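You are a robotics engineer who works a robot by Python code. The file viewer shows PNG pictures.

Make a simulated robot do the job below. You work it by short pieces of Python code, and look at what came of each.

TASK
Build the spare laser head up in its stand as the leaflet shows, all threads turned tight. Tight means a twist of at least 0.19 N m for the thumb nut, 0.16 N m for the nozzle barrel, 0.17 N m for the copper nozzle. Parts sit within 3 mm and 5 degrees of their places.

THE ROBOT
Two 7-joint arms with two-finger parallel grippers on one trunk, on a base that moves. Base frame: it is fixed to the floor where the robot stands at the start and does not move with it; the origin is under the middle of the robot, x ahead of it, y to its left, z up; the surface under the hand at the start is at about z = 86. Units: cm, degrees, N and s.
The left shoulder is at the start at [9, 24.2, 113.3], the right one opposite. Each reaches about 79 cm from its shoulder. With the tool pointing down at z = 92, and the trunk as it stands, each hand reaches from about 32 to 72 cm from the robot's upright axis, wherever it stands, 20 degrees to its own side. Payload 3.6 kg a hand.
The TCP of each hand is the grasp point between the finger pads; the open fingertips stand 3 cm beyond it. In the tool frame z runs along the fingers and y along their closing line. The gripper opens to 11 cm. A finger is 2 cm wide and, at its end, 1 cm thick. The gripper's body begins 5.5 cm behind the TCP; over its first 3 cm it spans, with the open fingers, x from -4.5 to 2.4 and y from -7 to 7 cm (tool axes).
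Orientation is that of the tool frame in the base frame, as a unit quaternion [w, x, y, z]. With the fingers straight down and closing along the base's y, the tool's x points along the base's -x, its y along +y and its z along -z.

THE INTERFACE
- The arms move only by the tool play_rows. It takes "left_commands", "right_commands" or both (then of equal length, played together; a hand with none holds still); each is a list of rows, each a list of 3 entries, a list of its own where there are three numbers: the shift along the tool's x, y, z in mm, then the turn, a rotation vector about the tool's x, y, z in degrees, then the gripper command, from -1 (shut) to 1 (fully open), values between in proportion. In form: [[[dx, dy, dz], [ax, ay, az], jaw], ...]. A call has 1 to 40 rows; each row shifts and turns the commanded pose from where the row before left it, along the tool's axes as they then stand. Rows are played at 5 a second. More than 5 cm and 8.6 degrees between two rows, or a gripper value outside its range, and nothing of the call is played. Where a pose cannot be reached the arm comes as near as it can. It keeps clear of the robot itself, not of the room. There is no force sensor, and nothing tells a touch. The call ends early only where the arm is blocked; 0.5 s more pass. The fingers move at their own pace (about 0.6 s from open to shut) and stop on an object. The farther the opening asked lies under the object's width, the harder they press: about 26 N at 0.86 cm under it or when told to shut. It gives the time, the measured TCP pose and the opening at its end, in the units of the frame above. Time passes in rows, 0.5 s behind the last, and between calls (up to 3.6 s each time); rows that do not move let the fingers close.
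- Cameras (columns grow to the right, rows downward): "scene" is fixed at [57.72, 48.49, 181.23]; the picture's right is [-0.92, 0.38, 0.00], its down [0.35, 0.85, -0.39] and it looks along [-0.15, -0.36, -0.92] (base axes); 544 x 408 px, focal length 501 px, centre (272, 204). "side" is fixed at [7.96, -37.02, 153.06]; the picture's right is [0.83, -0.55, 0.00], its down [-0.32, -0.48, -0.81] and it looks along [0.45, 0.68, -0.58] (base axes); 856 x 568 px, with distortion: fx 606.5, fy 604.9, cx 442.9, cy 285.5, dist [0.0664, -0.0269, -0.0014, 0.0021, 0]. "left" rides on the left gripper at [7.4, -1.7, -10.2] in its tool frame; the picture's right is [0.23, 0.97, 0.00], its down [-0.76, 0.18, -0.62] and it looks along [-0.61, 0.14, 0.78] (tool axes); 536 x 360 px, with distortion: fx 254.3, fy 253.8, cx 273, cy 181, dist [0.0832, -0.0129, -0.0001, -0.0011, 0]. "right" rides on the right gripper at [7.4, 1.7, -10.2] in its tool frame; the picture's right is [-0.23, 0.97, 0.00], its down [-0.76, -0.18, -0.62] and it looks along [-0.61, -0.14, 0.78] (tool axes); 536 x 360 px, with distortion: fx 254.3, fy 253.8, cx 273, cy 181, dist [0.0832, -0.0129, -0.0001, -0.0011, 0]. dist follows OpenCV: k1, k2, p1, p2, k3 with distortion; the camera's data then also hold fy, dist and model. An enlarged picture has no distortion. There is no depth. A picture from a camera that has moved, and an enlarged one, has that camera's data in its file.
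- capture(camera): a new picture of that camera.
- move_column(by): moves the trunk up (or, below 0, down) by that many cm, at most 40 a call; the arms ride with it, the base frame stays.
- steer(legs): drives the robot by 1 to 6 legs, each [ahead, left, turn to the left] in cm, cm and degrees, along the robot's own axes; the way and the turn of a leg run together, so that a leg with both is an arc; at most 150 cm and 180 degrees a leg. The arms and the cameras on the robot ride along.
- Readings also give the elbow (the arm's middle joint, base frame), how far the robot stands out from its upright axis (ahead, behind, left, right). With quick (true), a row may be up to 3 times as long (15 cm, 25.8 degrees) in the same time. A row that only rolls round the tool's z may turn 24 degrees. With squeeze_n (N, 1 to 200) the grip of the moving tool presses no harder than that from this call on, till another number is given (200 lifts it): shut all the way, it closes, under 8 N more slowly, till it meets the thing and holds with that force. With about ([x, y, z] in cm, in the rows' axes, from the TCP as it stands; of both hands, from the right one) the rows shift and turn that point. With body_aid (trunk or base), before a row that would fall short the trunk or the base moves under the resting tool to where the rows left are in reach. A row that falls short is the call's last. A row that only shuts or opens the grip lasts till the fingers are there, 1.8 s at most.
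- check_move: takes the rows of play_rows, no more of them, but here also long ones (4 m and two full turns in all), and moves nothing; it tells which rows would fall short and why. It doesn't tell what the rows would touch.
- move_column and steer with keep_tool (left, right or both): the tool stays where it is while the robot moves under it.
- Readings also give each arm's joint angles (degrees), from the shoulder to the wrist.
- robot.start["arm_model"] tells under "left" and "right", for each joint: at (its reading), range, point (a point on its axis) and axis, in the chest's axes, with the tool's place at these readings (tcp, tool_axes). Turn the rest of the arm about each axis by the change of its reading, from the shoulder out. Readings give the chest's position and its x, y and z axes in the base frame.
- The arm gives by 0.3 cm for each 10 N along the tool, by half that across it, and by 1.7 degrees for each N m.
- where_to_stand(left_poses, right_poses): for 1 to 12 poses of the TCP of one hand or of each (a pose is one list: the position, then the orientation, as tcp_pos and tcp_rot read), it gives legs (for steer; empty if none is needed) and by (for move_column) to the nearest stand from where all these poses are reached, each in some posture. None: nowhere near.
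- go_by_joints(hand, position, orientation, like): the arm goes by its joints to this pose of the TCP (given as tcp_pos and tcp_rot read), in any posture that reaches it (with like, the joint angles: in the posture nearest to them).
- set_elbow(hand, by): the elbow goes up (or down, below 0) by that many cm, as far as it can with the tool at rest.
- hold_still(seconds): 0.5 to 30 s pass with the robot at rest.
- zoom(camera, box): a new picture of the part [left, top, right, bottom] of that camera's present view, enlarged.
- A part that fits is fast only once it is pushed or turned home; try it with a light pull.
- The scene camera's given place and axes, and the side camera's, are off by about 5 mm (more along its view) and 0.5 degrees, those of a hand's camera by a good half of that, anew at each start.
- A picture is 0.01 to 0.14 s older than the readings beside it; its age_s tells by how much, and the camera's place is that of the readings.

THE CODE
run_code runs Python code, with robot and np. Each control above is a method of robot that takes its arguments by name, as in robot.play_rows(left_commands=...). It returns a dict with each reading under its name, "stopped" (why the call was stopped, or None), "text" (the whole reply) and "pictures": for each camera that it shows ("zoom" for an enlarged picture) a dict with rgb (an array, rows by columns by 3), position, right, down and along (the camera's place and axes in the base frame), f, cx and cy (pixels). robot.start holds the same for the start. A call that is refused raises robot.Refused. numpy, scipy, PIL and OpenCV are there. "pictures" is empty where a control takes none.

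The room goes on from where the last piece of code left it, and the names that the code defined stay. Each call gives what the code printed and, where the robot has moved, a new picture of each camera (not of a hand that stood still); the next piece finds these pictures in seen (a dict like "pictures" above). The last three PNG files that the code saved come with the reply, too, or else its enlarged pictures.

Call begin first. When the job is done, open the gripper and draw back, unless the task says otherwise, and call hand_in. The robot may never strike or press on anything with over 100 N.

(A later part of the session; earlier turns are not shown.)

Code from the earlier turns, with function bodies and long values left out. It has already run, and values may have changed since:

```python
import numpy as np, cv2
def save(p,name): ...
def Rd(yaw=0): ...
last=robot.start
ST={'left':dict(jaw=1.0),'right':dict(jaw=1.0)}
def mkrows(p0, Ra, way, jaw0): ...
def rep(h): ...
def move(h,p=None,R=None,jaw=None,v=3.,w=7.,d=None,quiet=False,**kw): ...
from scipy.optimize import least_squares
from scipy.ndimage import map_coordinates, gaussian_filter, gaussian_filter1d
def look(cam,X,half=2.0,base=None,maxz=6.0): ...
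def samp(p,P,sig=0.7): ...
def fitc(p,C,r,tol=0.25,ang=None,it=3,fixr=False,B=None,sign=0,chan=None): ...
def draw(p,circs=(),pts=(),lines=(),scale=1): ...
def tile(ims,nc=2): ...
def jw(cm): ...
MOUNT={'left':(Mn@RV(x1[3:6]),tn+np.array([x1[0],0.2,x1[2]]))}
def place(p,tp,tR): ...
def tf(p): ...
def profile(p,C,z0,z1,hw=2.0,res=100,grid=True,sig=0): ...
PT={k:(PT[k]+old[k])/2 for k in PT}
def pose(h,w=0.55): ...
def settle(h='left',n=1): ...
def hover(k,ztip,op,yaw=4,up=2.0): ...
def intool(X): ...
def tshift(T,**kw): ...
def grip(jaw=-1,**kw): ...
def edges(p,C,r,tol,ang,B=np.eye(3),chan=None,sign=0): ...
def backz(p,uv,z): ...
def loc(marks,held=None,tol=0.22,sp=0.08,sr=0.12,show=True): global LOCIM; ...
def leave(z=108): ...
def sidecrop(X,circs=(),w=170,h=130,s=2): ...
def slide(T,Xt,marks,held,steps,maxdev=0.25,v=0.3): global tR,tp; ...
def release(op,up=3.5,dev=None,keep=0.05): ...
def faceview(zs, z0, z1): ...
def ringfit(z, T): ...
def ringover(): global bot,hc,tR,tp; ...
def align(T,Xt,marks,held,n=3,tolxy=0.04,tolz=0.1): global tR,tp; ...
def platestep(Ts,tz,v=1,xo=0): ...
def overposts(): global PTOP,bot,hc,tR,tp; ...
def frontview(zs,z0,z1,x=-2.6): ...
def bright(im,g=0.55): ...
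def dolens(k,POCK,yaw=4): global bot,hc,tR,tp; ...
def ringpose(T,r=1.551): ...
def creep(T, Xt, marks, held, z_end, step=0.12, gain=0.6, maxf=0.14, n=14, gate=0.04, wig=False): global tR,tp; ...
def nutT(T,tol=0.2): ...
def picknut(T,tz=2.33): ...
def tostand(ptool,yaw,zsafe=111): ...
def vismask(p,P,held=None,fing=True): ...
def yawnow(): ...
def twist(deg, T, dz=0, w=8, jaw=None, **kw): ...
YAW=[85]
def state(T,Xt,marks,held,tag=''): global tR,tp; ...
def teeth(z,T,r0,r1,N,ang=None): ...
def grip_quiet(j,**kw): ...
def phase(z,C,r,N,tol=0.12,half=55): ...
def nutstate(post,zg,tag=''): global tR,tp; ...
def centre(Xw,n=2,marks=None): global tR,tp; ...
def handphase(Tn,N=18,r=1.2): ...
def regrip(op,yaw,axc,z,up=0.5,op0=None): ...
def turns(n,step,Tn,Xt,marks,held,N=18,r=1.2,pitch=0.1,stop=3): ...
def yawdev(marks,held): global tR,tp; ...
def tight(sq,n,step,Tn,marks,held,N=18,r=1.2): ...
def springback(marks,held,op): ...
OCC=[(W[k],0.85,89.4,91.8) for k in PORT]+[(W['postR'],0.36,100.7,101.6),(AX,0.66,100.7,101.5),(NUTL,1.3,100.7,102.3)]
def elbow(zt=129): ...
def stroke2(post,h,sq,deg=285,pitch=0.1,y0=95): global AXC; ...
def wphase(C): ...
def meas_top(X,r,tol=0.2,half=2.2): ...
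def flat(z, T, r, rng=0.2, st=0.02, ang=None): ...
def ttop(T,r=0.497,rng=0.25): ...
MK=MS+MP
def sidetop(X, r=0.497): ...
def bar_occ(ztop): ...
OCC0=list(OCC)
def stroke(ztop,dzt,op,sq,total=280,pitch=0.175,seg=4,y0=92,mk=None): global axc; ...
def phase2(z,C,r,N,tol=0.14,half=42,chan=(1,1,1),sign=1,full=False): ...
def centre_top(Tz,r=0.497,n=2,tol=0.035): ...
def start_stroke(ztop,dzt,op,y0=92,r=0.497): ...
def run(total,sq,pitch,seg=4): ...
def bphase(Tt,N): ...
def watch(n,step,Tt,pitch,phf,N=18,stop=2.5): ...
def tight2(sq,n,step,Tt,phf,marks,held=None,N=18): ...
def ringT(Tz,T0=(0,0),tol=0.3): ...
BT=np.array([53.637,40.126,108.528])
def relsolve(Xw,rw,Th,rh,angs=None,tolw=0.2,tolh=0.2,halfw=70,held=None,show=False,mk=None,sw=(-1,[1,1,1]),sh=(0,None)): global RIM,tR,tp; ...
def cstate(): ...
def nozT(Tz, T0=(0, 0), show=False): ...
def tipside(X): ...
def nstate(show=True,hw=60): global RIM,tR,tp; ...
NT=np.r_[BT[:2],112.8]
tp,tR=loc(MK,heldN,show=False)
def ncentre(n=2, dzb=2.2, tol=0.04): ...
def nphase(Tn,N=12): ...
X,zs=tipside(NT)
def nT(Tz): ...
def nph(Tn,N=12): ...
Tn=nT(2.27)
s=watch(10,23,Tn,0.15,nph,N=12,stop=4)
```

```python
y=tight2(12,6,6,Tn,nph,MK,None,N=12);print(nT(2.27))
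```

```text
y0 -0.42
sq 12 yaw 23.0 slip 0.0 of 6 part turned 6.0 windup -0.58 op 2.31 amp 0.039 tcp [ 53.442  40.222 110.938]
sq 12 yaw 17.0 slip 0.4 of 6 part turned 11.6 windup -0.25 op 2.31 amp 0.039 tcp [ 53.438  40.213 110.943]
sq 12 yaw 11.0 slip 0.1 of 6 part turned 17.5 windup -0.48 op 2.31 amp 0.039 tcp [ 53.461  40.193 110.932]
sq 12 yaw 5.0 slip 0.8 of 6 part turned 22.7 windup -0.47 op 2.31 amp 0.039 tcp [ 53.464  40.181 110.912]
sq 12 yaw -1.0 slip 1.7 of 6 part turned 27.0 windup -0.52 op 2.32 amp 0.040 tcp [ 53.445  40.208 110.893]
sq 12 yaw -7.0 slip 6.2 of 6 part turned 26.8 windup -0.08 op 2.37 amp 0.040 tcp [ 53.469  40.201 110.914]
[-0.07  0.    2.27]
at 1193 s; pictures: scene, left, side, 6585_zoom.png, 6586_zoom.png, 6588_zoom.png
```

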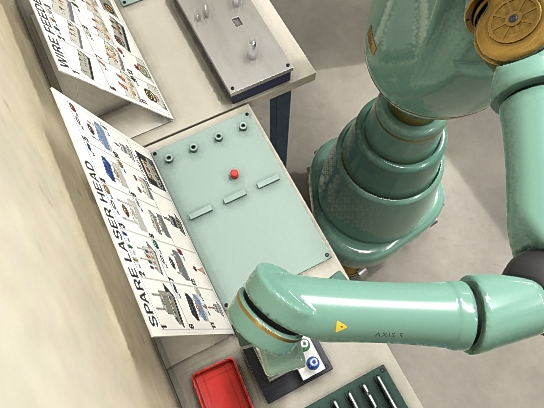

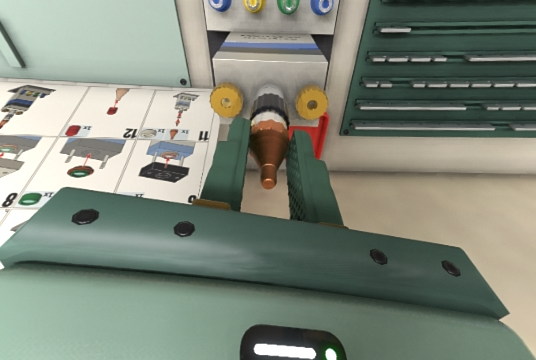

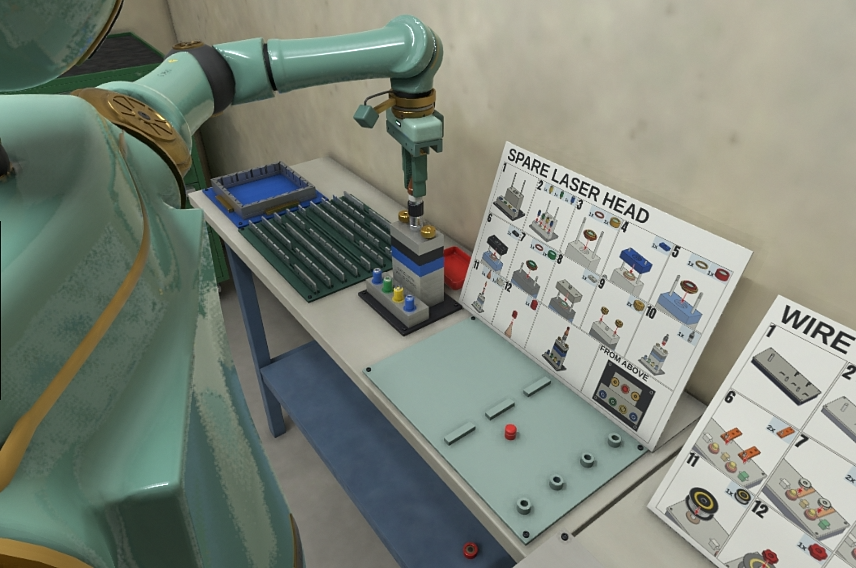

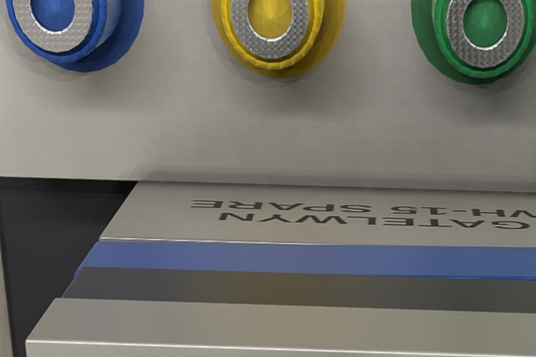

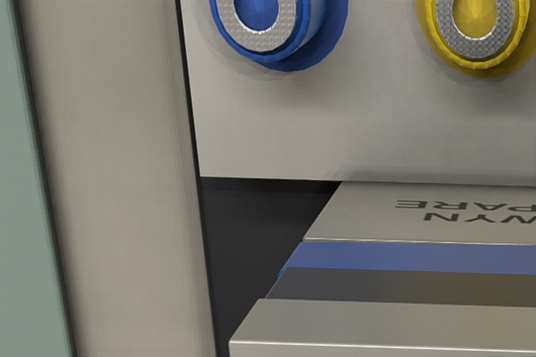

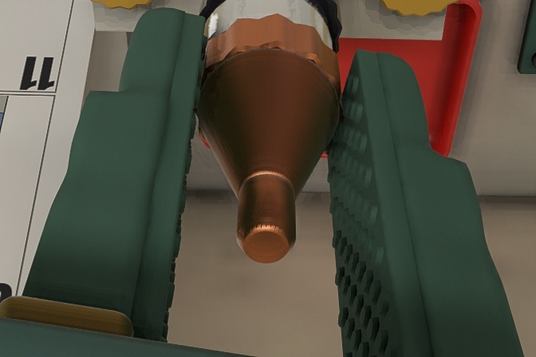

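```python
def tight3(sq,n,step,Tt,phf,marks,N,ystop,minturn=0):
    grip_quiet(-1,squeeze_n=sq);settle();p0=phf(Tt,N)[0];per=360/N;tot=0
    print('y0 %.2f'%yawdev(marks,None))
    for i in range(n):
        twist(step,np.zeros(3),0,w=3.5);settle();ph=phf(Tt,N);dp=(ph[0]-p0+step/2+per/2)%per-per/2-step/2;p0=ph[0]
        y=yawdev(marks,None);tot+=step+dp
        print('sq',sq,'yaw',YAW[0],'slip %.1f of %.0f'%(-dp,step),'part turned %.1f'%tot,'windup %.2f'%y,'op',last['left_opening'],'amp %.3f'%ph[1],'tcp',tp)
        if y>ystop and tot>=minturn: return True
    return False
ok=tight3(22,14,4,Tn,nph,MK,12,0.1,minturn=6);print(ok,nT(2.27))
if ok: springback(MK,None,3.2)
```

```text
y0 -0.57
sq 22 yaw -11.0 slip 1.0 of 4 part turned 3.0 windup -0.15 op 2.33 amp 0.039 tcp [ 53.477  40.167 110.891]
sq 22 yaw -15.0 slip 1.5 of 4 part turned 5.6 windup -0.24 op 2.34 amp 0.040 tcp [ 53.482  40.184 110.898]
sq 22 yaw -19.0 slip 3.9 of 4 part turned 5.7 windup -0.04 op 2.34 amp 0.040 tcp [ 53.509  40.157 110.893]
sq 22 yaw -23.0 slip 3.0 of 4 part turned 6.7 windup 0.04 op 2.36 amp 0.040 tcp [ 53.484  40.187 110.887]
sq 22 yaw -27.0 slip 3.1 of 4 part turned 7.5 windup -0.14 op 2.36 amp 0.040 tcp [ 53.501  40.154 110.875]
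sq 22 yaw -31.0 slip 3.8 of 4 part turned 7.8 windup -0.09 op 2.31 amp 0.040 tcp [ 53.526  40.124 110.902]
sq 22 yaw -35.0 slip 3.8 of 4 part turned 7.9 windup -0.16 op 2.33 amp 0.039 tcp [ 53.457  40.187 110.9  ]
sq 22 yaw -39.0 slip 5.4 of 4 part turned 6.5 windup -0.35 op 2.26 amp 0.039 tcp [ 53.485  40.162 110.898]
sq 22 yaw -43.0 slip 2.5 of 4 part turned 8.0 windup -0.07 op 2.24 amp 0.039 tcp [ 53.509  40.14  110.908]
sq 22 yaw -47.0 slip 1.1 of 4 part turned 10.9 windup -0.14 op 2.24 amp 0.039 tcp [ 53.48   40.132 110.897]
sq 22 yaw -51.0 slip 0.3 of 4 part turned 14.6 windup -0.03 op 2.24 amp 0.039 tcp [ 53.487  40.143 110.914]
sq 22 yaw -55.0 slip 0.2 of 4 part turned 18.4 windup 0.25 op 2.24 amp 0.039 tcp [ 53.484  40.138 110.904]
True [-0.168  0.014  2.27 ]
springback 0.619 deg -> 0.36 Nm shift mm [ 0.26   0.114 -0.056]
at 1207 s; pictures: scene, left, side, 6783_zoom.png, 6784_zoom.png, 6785_zoom.png
```

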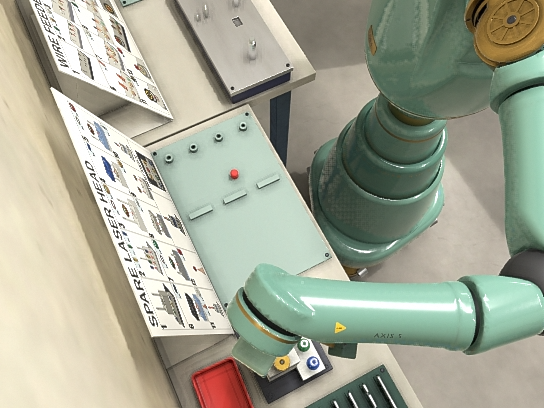

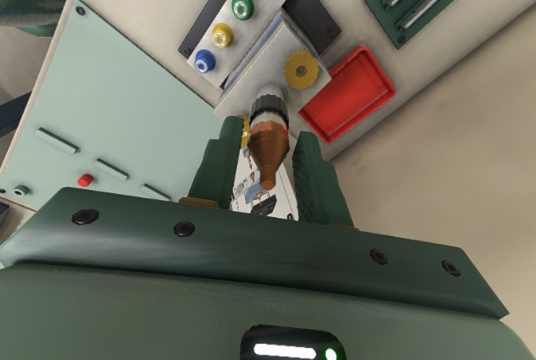

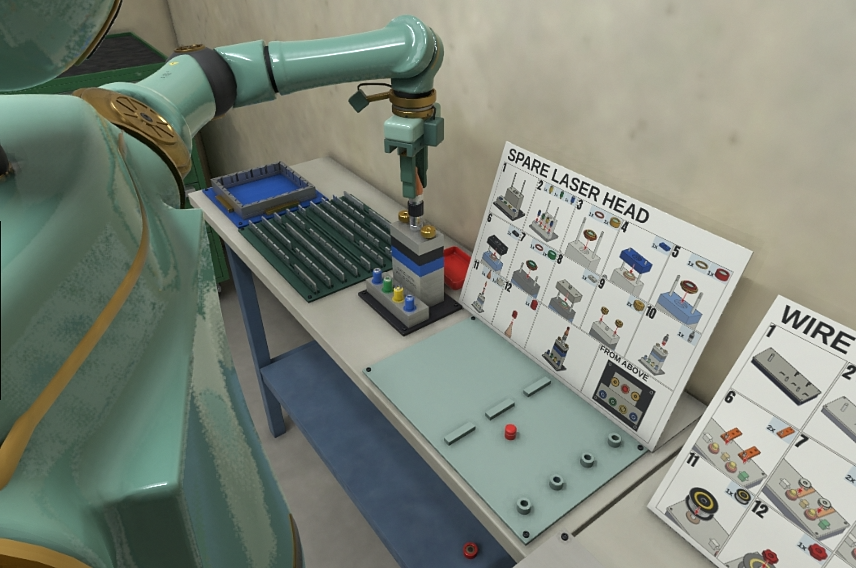

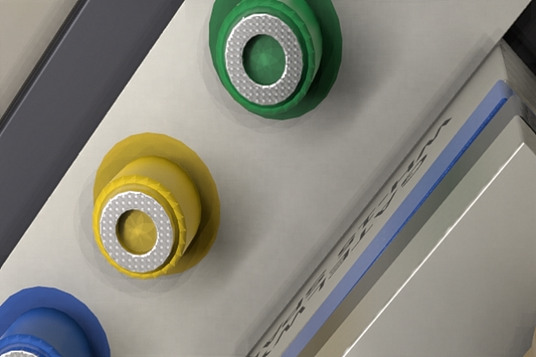

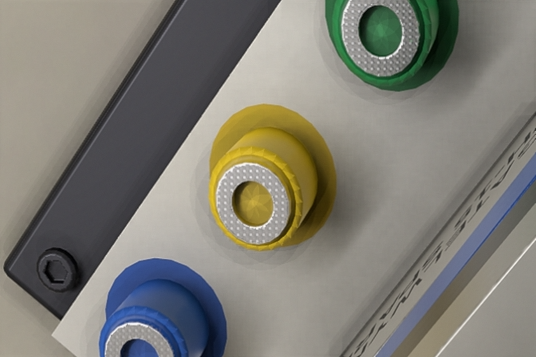

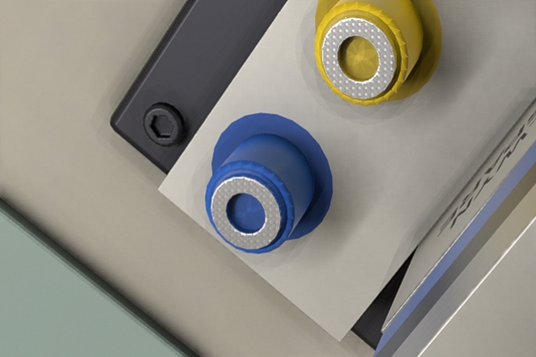

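```python
grip_quiet(jw(3.6),squeeze_n=200);twist(YAW[0]-60,np.zeros(3),0,w=20);settle()
move('left',np.r_[ST['left']['p'][:2],113.5],v=1.2,quiet=True);settle();elbow(131)
print([ (j['range']) for j in robot.start['arm_model']['left']['joints']] if 'joints' in robot.start['arm_model']['left'] else robot.start['arm_model']['left'])
rows,_,_=mkrows(ST['left']['p'],ST['left']['R'],[(np.r_[BT[:2],118],ST['left']['R'],0,2,7),(np.r_[49,26,118],Rd(4),0,3,7)],0)
print(robot.check_move(left_commands=rows)['text'][:600]);rep('left')
X,zs=tipside(NT);print(X);save(profile(zs,BT,105.5,113,hw=2.5,res=120),'r2.png')
```

```text
elbow [26.25, 49.22, 130.14] [97.4, 85.0, -88.5, 91.3, 129.7, -116.8, 122.3]
{'at': [141.47, 43.09, -74.29, 117.36, -96.64, 142.29, -147.66], 'range': [[-66.0, 170.0], [-23.0, 147.0], [-147.0, 147.0], [2.0, 144.0], [-164.0, 164.0], [-164.0, 164.0], [-172.0, 172.0]], 'point': [[1.94, 17.36, 0.02], [1.93, 24.16, 0.02], [6.19, 30.56, 5.37], [16.69, 43.43, 19.84], [17.82, 35.61, 25.41], [17.17, 17.23, 32.15], [18.24, 17.22, 26.76]], 'axis': [[0.0, -1.0, -0.0001], [-0.7826, -0.0001, 0.6225], [-0.4545, -0.6832, -0.5716], [0.8686, -0.1977, -0.4544], [0.0336, 0.9383, -0.3441], [0.355, 0.7331, 0.5801], [-0.1958, 0.0011, 0.9806]], 'slides': [False, False, False, False, False, False, False], 'tcp': [20.89, 17.21, 13.52], 'tool_axes': [[-0.9806, -0.002, -0.1958], [-0.0017, 1.0, -0.0014], [0.1958, -0.0011, -0.9806]]}
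every row is in reach
left p [ 53.55  40.29 113.63] err(mm) [-0.732  0.621  1.3  ] rot [-0.214  0.141 -0.667] open 3.53 J [96.9, 84.9, -88.9, 91.1, 129.2, -115.8, 121.7] stop None
[ 53.637  40.126 112.199]
at 1214 s; pictures: scene, left, side, r2.png
```

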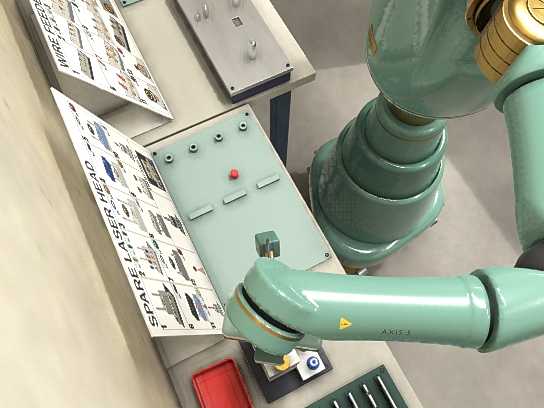

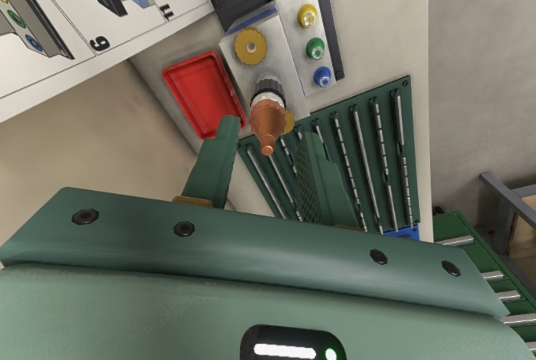

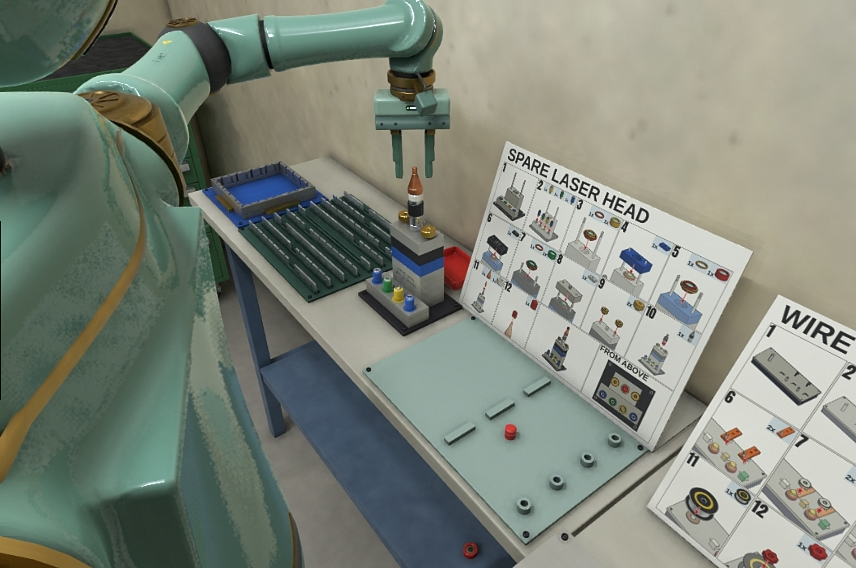

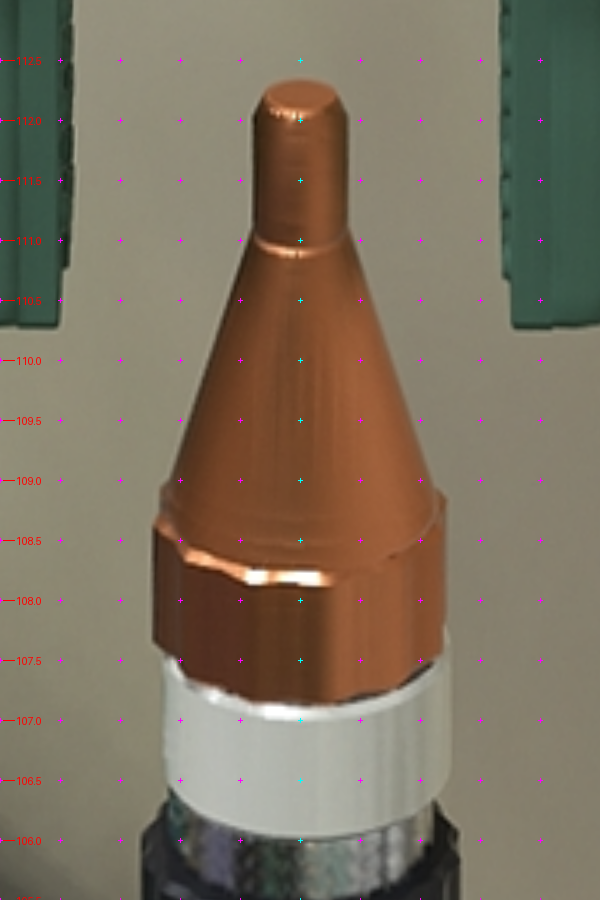

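```python
NT=np.array([53.637,40.126,112.2])
leave(118);elbow(131)
hover('cap',86.75,3.2,yaw=4,up=4)
X=np.r_[PT['cap'][:2],88.25];z=look('left',X-[0,0,0.8],2);zs=look('side',X-[0,0,0.8],2)
save(draw(z,[(X,0.6),(X-[0,0,1.7],0.8)],scale=2),'r1.png');save(profile(zs,X,85,89.7,hw=2,res=150),'r2.png')
```

```text
left p [46.9   5.14 93.71] err(mm) [-3.62  1.17 -0.4 ] rot [-0.119  0.111 -0.331] open 3.15 J [69.1, 42.1, -86.2, 103.3, 98.7, -97.9, 113.2] stop None
at 1224 s; pictures: scene, left, side, r1.png, r2.png
```

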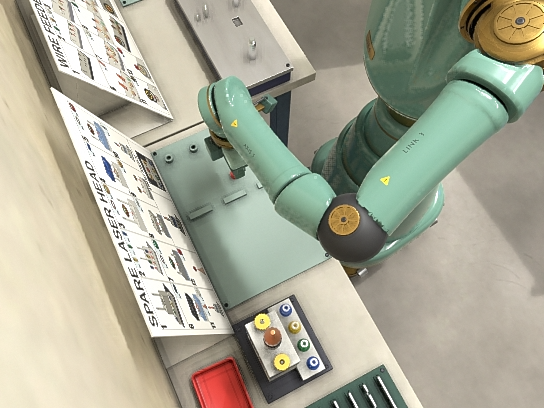

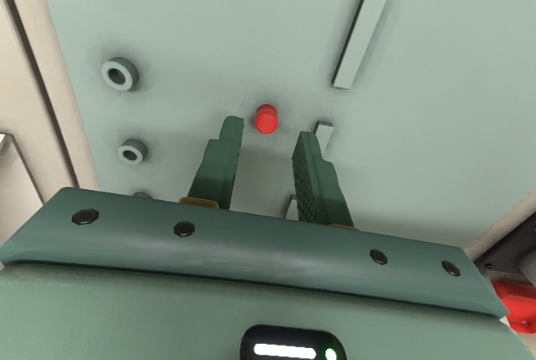

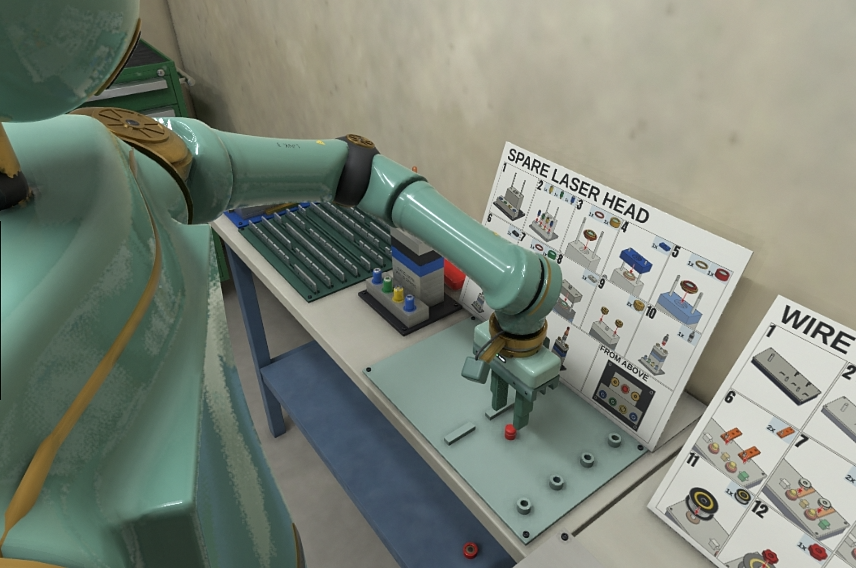

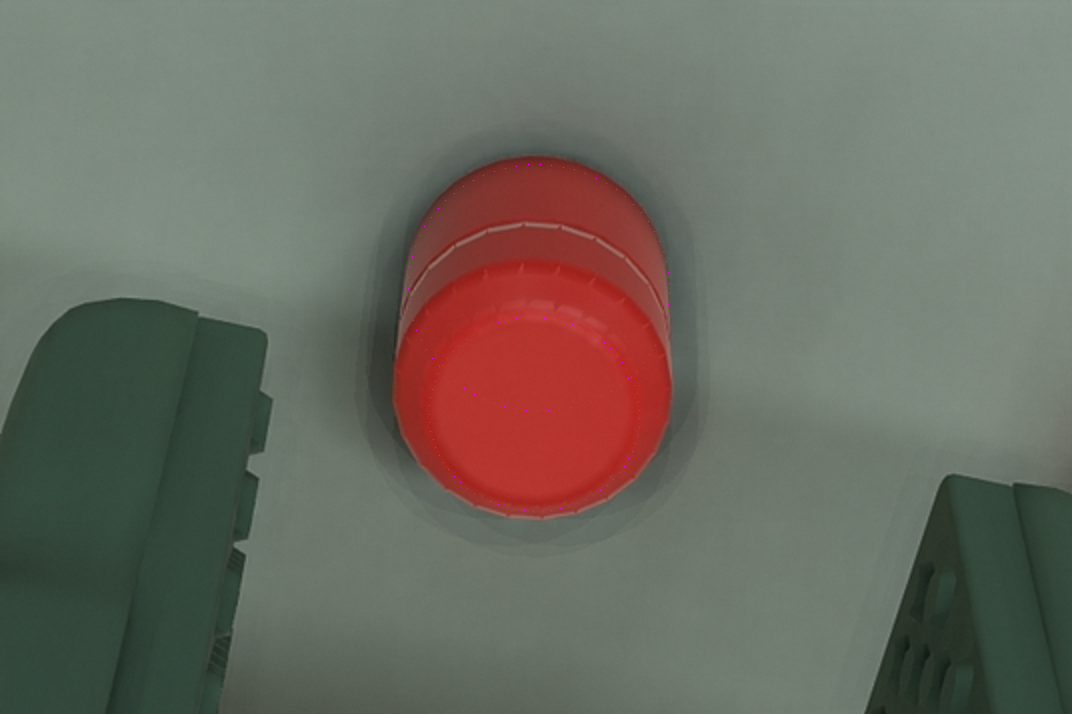

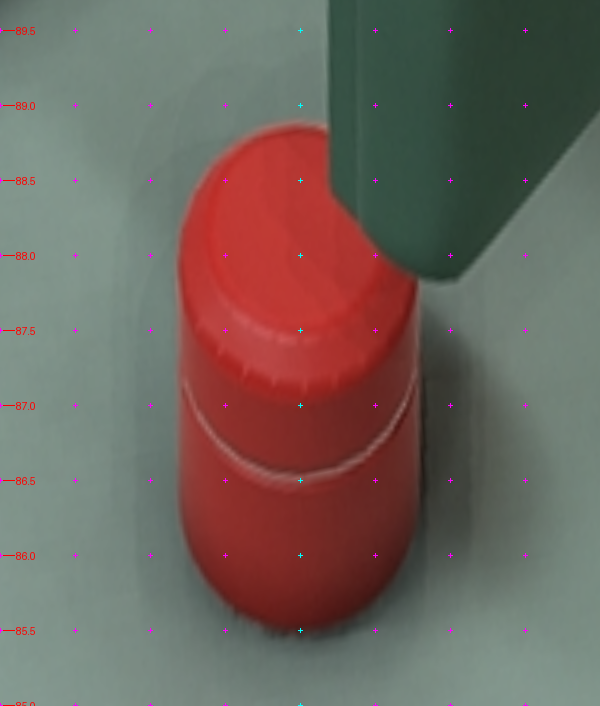

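```python
def capT(Tz,T0=(0,0),tol=0.25):
    # Tz: tool z of the cap's mouth; fit of its outline (near arc of the mouth, far arc of the shoulder)
    p,R=pose('left');T=np.r_[T0,Tz];z=tf(look('left',p+R@(T-[0,0,0.9]),1.8))
    a1=np.arange(-70,71,3.)-13;a2=np.arange(-80,81,3.)+167;cam=MOUNT['left'][1];h=1.58
    for t in (tol,0.08,0.05):
        u1=edges(z,T,0.8,t,a1,chan=[1,-1,0],sign=-1);u2=edges(z,T-[0,0,h],0.8,t,a2,chan=[1,-1,0],sign=-1)
        def f(x): return np.r_[np.linalg.norm(backz(z,u1,Tz)[:,:2]-x[:2],axis=1)-x[3],np.linalg.norm(backz(z,u2,Tz-x[2])[:,:2]-x[:2],axis=1)-x[3]]
        s=least_squares(f,[T[0],T[1],h,0.8],loss='cauchy',f_scale=0.015);T=np.r_[s.x[:2],Tz];h=s.x[2]
    print('cap',T,'h %.3f r %.4f q %.2f'%(h,s.x[3],np.mean(abs(s.fun)<0.02)),'by radius',cam+(T-cam)*0.8/s.x[3]);return T,h,z
T=intool(np.r_[PT['cap'][:2],86.5]);print(T)
Tk,h,z=capT(7.22,T[:2])
tshift([Tk[0],Tk[1],2.5],v=1,quiet=True);settle();Tk,h,z=capT(4.72)
tshift([Tk[0],Tk[1],1.45],v=0.6,quiet=True);settle();Tk,h,z=capT(3.27);rep('left')
save(draw(z,[(Tk,0.8),(Tk-[0,0,h],0.8)],scale=2),'r1.png');save(sidecrop(np.r_[PT['cap'][:2],87.5]),'r2.png')
```

```text
[-0.369 -0.126  7.21 ]
cap [-0.343 -0.148  7.22 ] h 1.522 r 0.7978 q 1.00 by radius [-0.364 -0.144  7.269]
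cap [-0.061  0.057  4.72 ] h 1.532 r 0.7988 q 1.00 by radius [-0.072  0.06   4.743]
cap [0.031 0.003 3.27 ] h 1.540 r 0.7945 q 1.00 by radius [-0.02   0.014  3.365]
left p [47.25  5.11 89.93] err(mm) [-4.209  1.493  1.3  ] rot [-0.119  0.111 -0.331] open 3.15 J [64.7, 40.0, -86.4, 98.0, 93.3, -93.3, 109.1] stop None
at 1226 s; pictures: scene, left, side, r1.png, r2.png
```

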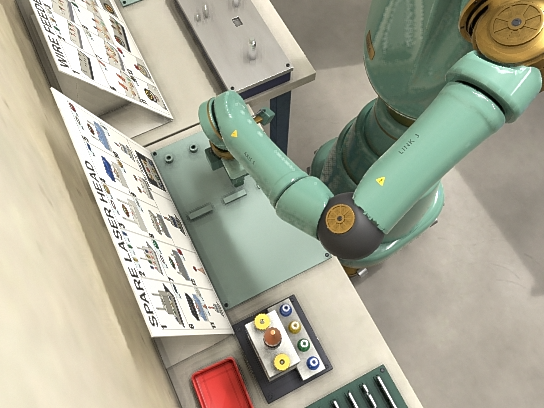

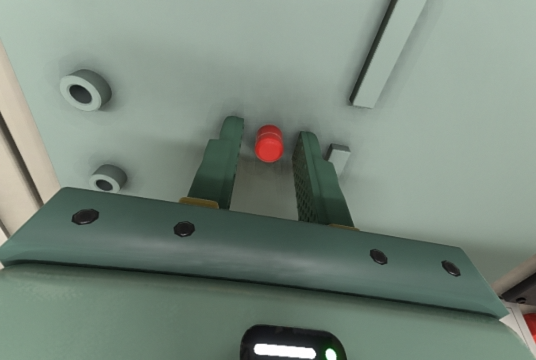

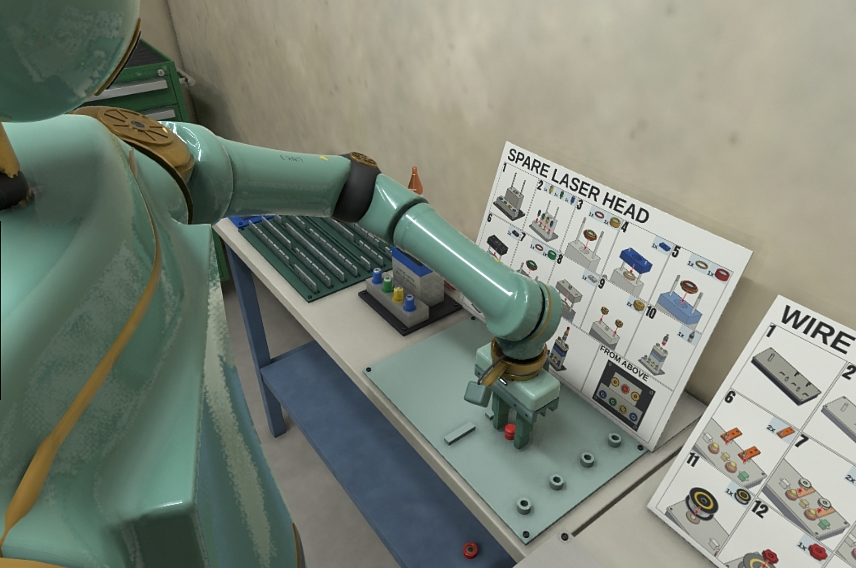

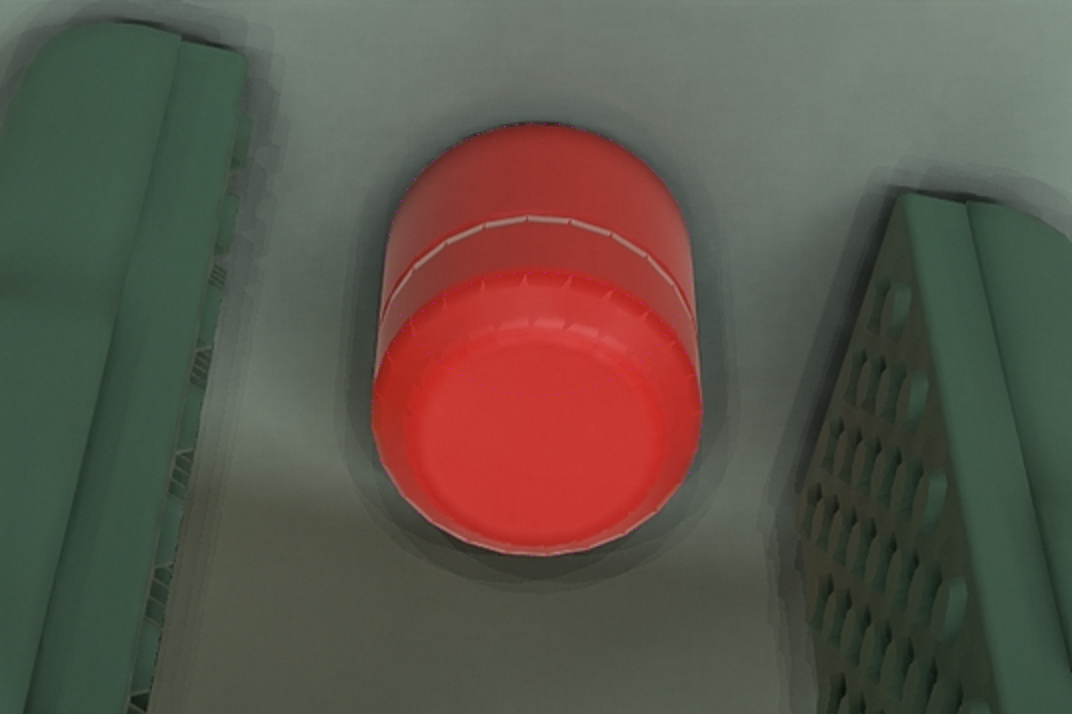

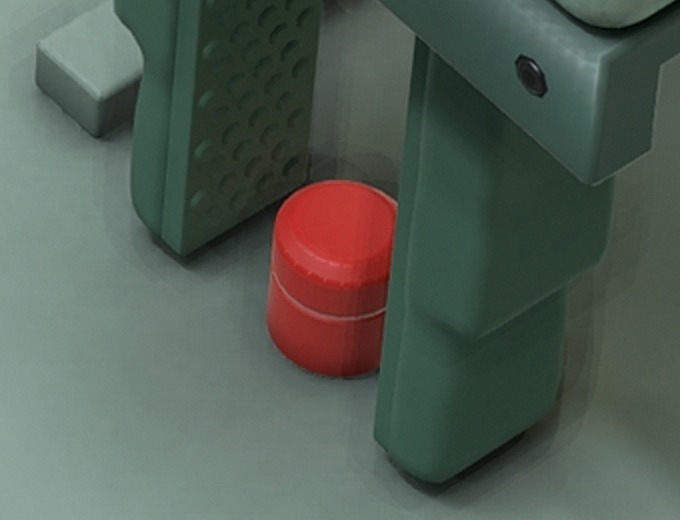

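```python
grip_quiet(jw(2.1));grip_quiet(-1,squeeze_n=5);settle();grip(-1,squeeze_n=18)
Tk,h,z=capT(3.33,tol=0.15)
move('left',d=[0,0,1.5],v=0.6,quiet=True);settle();Tk,h,z=capT(3.33,tol=0.15)
assert last['left_opening']>1.2
move('left',d=[0,0,7],v=2,quiet=True)
tostand(np.r_[NT[:2],NT[2]+3.33+1.5],65,zsafe=118.5);YAW[0]=65;elbow(131)
Tk,h,z=capT(3.33,tol=0.12)
heldK=[(Tk,0.85,1.5,3.4)]
OCC[:]=OCC0+bar_occ(108.52)+[(BT,1.27,106.7,108.8),(BT,0.95,108.8,110),(BT,0.55,110,112.2)]
tp,tR=loc(MK,heldK)
z=place(look('left',NT-[0,0,1],2.6),tp,tR);save(draw(z,[(NT,0.3),(NT-[0,0,3.44],1.15),(NT-[0,0,1.12],0.4),(tp+tR@Tk,0.8)],scale=2),'r1.png')
zs=look('side',NT+[0,0,1],2);save(profile(zs,NT,109.5,116.5,hw=2.5,res=130),'r2.png');print(tp+tR@Tk-NT,tR[:,2])
```

```text
left p [47.28  5.05 89.99] err(mm) [-3.909  0.893  1.9  ] rot [-0.123  0.225 -0.331] open 1.52 J [64.9, 39.9, -86.4, 98.0, 93.5, -93.5, 109.1] stop None
cap [0.009 0.014 3.33 ] h 1.604 r 0.7818 q 0.97 by radius [-0.164  0.05   3.652]
cap [0.005 0.014 3.33 ] h 1.591 r 0.7857 q 0.96 by radius [-0.131  0.042  3.583]
left p [ 53.42  40.14 117.06] err(mm) [-2.17  0.14  0.3 ] rot [ 0.     0.    -0.734] open 1.52 J [99.6, 84.3, -82.7, 91.0, 137.2, -128.9, 135.1] stop None
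cap [0.017 0.008 3.33 ] h 1.636 r 0.7730 q 1.00 by radius [-0.242  0.061  3.814]
loc [ 53.338  40.162 117.136] d [-0.18   0.028  0.089 -0.029 -0.204 -0.164] n 365 med mm 0.083 dev from cmd mm [-2.989  0.357  1.059]
[-0.302  0.017  1.606] [ 0.003 -0.002 -1.   ]
at 1240 s; pictures: scene, left, side, r1.png, r2.png
```

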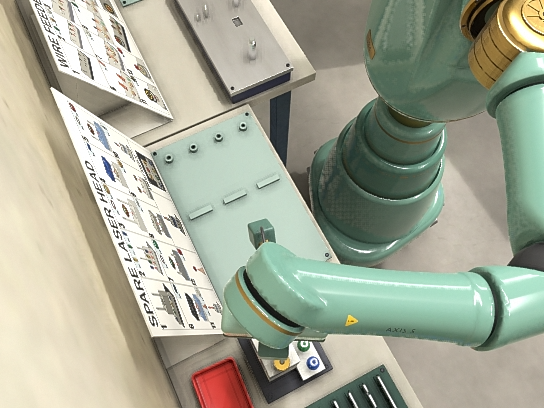

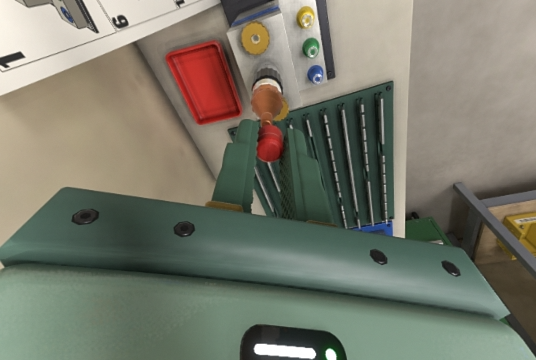

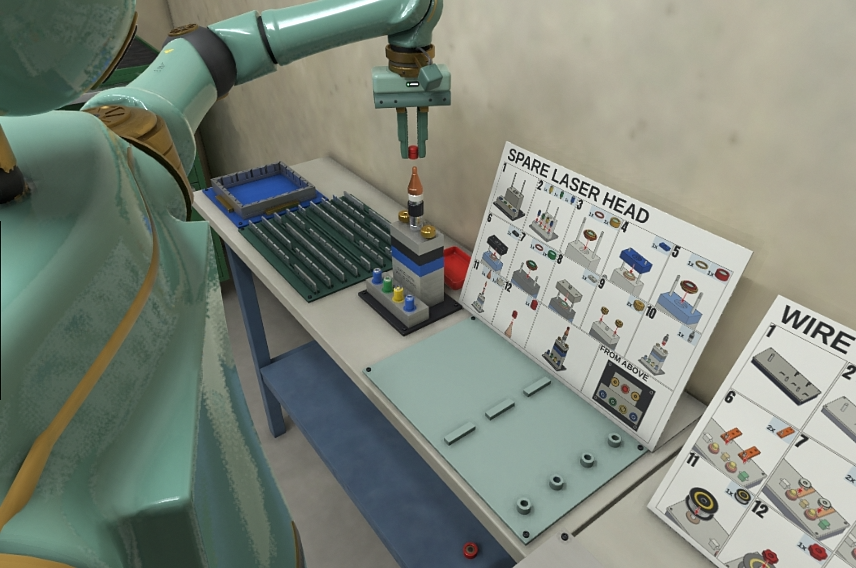

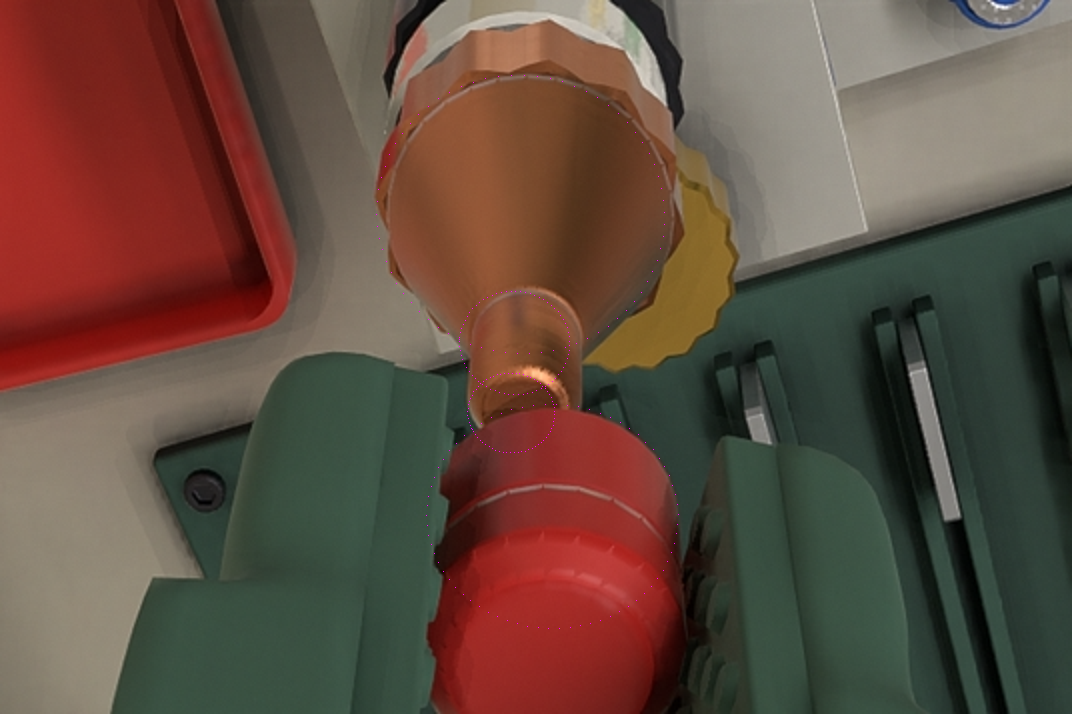

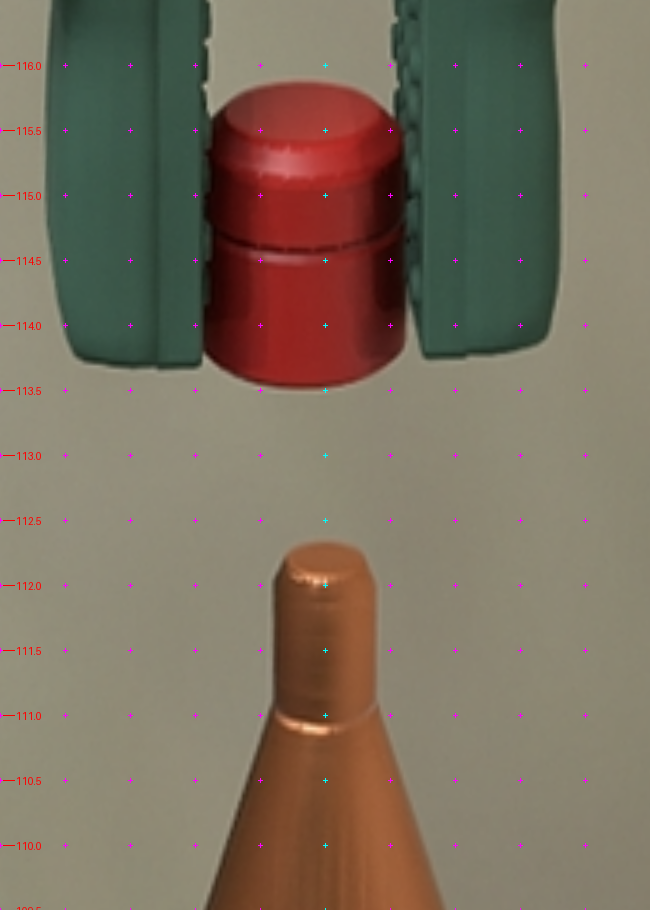

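```python
TK=np.array([0.0,0.012,3.33]);NB=NT-[0,0,3.44]
def ridge(z,C,r,ang,tols=(0.2,0.07,0.04)):
    th=np.radians(ang);D=np.stack([np.cos(th),np.sin(th),0*th],1);C=np.array(C,float)
    for t in tols:
        rr=r+np.linspace(-t,t,81);I=samp(z,C+D[:,None,:]*rr[None,:,None],0.6)[...,2];I=I-gaussian_filter1d(I,0.025/(rr[1]-rr[0]),axis=1)
        E=D[:,:2]*rr[I.argmax(1)][:,None];s=least_squares(lambda x:np.linalg.norm(E-x[:2],axis=1)-r,[0,0],loss='cauchy',f_scale=0.012)
        C=C+np.r_[s.x,0]
    return C,np.mean(abs(s.fun)<0.02)
KC=np.array([0.12,0,0.05])
def kstate(hw=65):
    global tp,tR,RIM,KC,KTOP
    tp,tR=loc(MK,heldK,show=False);tp=tp+KC
    z=place(look('left',NB,2.0),tp,tR);az=np.degrees(np.arctan2(*(z['position']-NB)[1::-1]))
    C,f=ridge(z,NB,1.147,az+np.arange(-hw,hw+1,2.),(0.1,0.05,0.04));d1=C-z['position'];d1/=np.linalg.norm(d1)
    X=tp+tR@TK;zs=look('side',X,2);az=np.degrees(np.arctan2(*(zs['position']-X)[1::-1]))
    Xs=X+[0,0,1.52];C2,r2,f2=fitc(zs,X+[0,0,1.8],0.58,0.3,ang=az+180+np.arange(-60,61,3.),fixr=True,sign=-1,chan=[1,-1,0])
    KTOP=C2.copy()
    if X[2]>NT[2]+0.3: C3,r3,f3=fitc(zs,X,0.79,0.25,ang=az+np.arange(-70,71,3.),fixr=True,sign=-1,chan=[1,-1,0]);print('   top-mouth',C2-C3)
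    else: C3,r3,f3=fitc(zs,X,0.79,0.2,ang=az+np.r_[-75:-35:2.,36:76:2.],fixr=True,sign=-1,chan=[1,-1,0])
    d2=C3-zs['position'];d2/=np.linalg.norm(d2)
    M=np.vstack([np.eye(3)-np.outer(d1,d1),np.eye(3)-np.outer(d2,d2)]);b=np.r_[M[:3]@(NB-z['position']),M[3:]@(zs['position']-X)]
    s=np.linalg.lstsq(M,b,rcond=None)[0];tp=tp+s;e=tp+tR@TK-NT
    RIM=[draw(z,[(C,1.147)]),sidecrop(X,[(C3,0.79),(C2,0.58)],h=160)]
    print('corr',KC+s,'res %.3f q %.2f %.2f'%(np.linalg.norm(M@s-b),f,f3),'mouth rel',e,'dev',10*(tp-ST['left']['p']));return e
e=kstate();save(tile(RIM),'r2.png')
for i in range(4):
    move('left',d=[-0.85*e[0],-0.85*e[1],-(e[2]-0.45)],v=0.5,quiet=True);settle();e=kstate()
    if np.linalg.norm(e[:2])<0.04: break
save(tile(RIM),'r1.png')
```

```text
top-mouth [-0.055 -0.086  1.8  ]
corr [ 0.069 -0.093  0.152] res 0.018 q 1.00 0.85 mouth rel [-0.231 -0.058  1.757] dev [-2.315 -0.567  2.569]
   top-mouth [-0.06  -0.091  1.8  ]
corr [ 0.081 -0.1    0.149] res 0.014 q 1.00 0.77 mouth rel [-0.007 -0.042  0.509] dev [-2.067 -0.893  3.158]
   top-mouth [-0.05  -0.093  1.8  ]
corr [ 0.082 -0.088  0.146] res 0.003 q 0.97 0.74 mouth rel [0.083 0.063 0.452] dev [-1.228 -0.21   3.178]
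   top-mouth [-0.055 -0.098  1.8  ]
corr [ 0.071 -0.09   0.143] res 0.009 q 1.00 0.85 mouth rel [-0.025 -0.006  0.413] dev [-1.581 -0.364  2.812]
at 1243 s; pictures: scene, left, side, r2.png, r1.png
```

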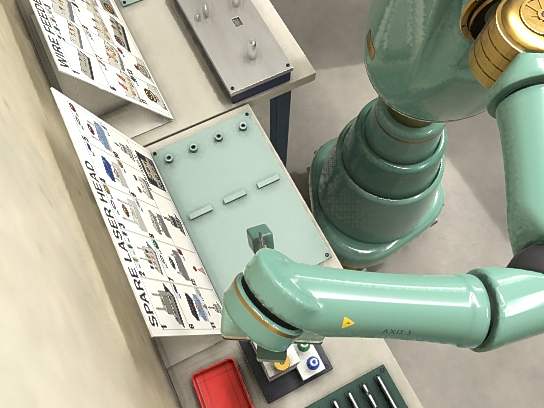

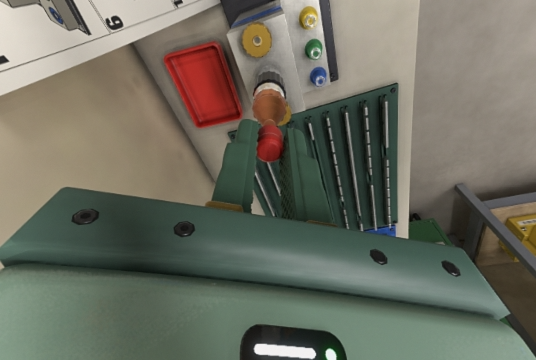

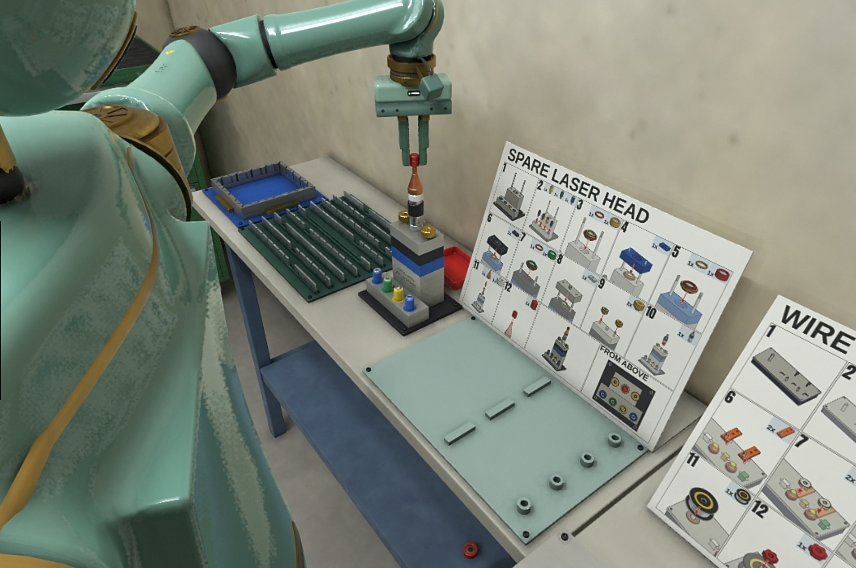

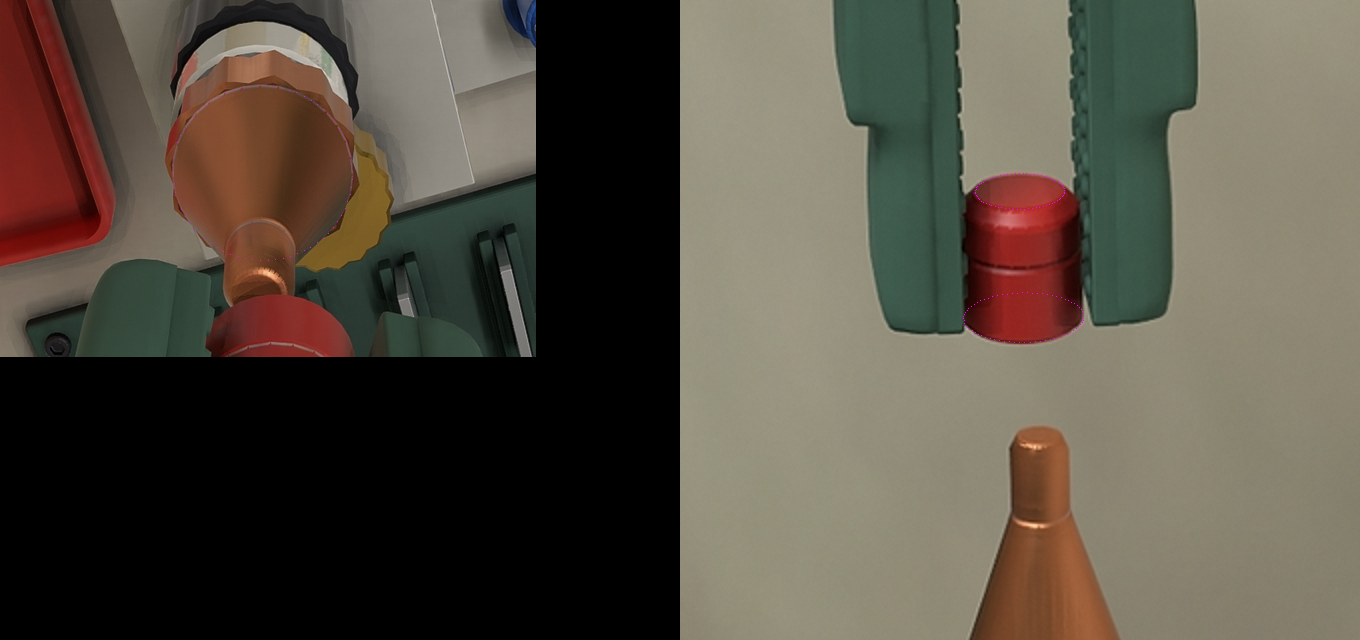

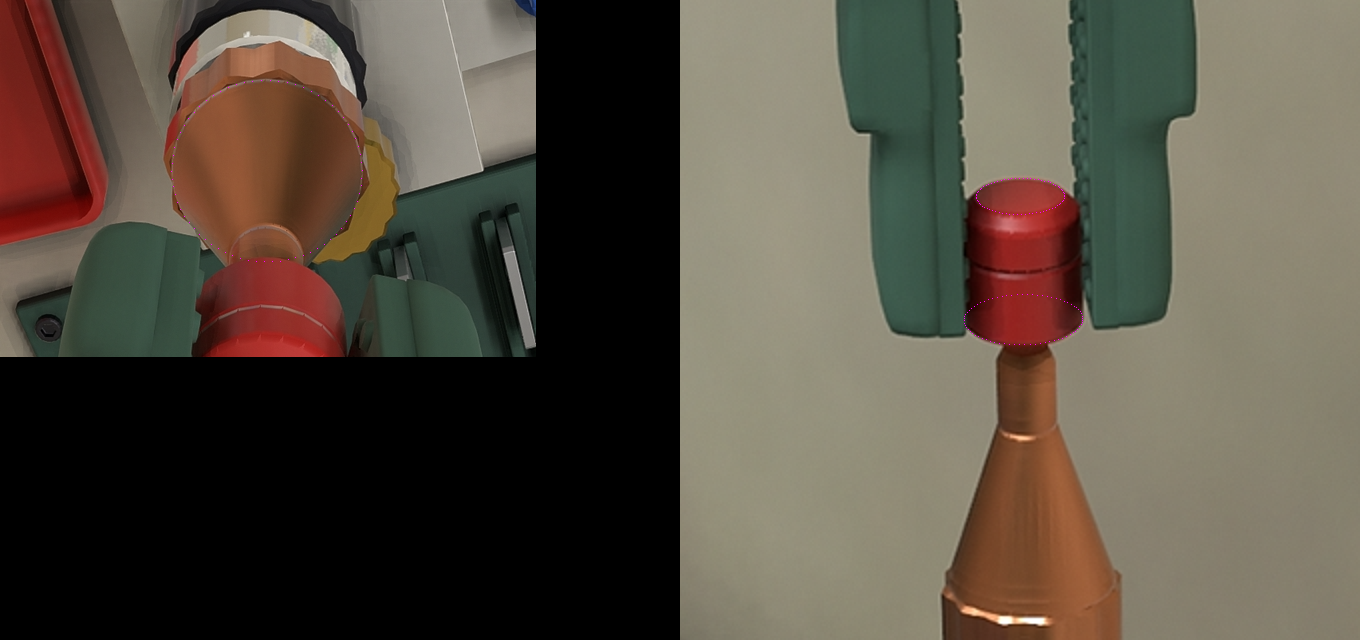

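```python
dv0=0.29
for dz in (0.28,0.13,0.13,0.13,0.13,0.15,0.15,0.15):
    k=0.7 if e[2]>0 else 0.4
    move('left',d=[-k*e[0],-k*e[1],-dz],v=0.15,quiet=True);settle();e=kstate(hw=55)
    f=tp[2]-ST['left']['p'][2]-dv0
    if f>0.15: print('resistance',f);break
capT(3.33,tol=0.12)
save(tile(RIM),'r1.png')
```

```text
corr [ 0.082 -0.1    0.138] res 0.005 q 0.98 0.93 mouth rel [ 0.003 -0.098  0.053] dev [-1.488 -1.329  2.005]
corr [ 0.075 -0.103  0.138] res 0.009 q 0.98 0.97 mouth rel [-0.017  0.029 -0.085] dev [-1.665 -0.731  1.93 ]
corr [ 0.074 -0.093  0.168] res 0.001 q 0.98 0.97 mouth rel [ 0.    -0.005 -0.206] dev [-1.557 -0.969  2.021]
corr [ 0.071 -0.096  0.152] res 0.004 q 0.98 0.97 mouth rel [ 0.017 -0.013 -0.36 ] dev [-1.386 -1.069  1.776]
corr [ 0.067 -0.109  0.155] res 0.004 q 0.98 0.95 mouth rel [ 0.027 -0.023 -0.491] dev [-1.206 -1.205  1.77 ]
corr [ 0.077 -0.105  0.15 ] res 0.006 q 0.98 0.97 mouth rel [-0.029  0.001 -0.53 ] dev [-1.695 -1.05   2.874]
corr [ 0.072 -0.113  0.188] res 0.006 q 1.00 0.95 mouth rel [ 0.028  0.003 -0.655] dev [-1.191 -0.981  3.129]
corr [ 0.096 -0.107  0.144] res 0.004 q 0.98 0.95 mouth rel [ 0.03  -0.031 -0.924] dev [-1.126 -1.363  1.936]
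cap [0.018 0.008 3.33 ] h 1.639 r 0.7716 q 0.97 by radius [-0.256  0.065  3.841]
at 1250 s; pictures: scene, left, side, r1.png
```

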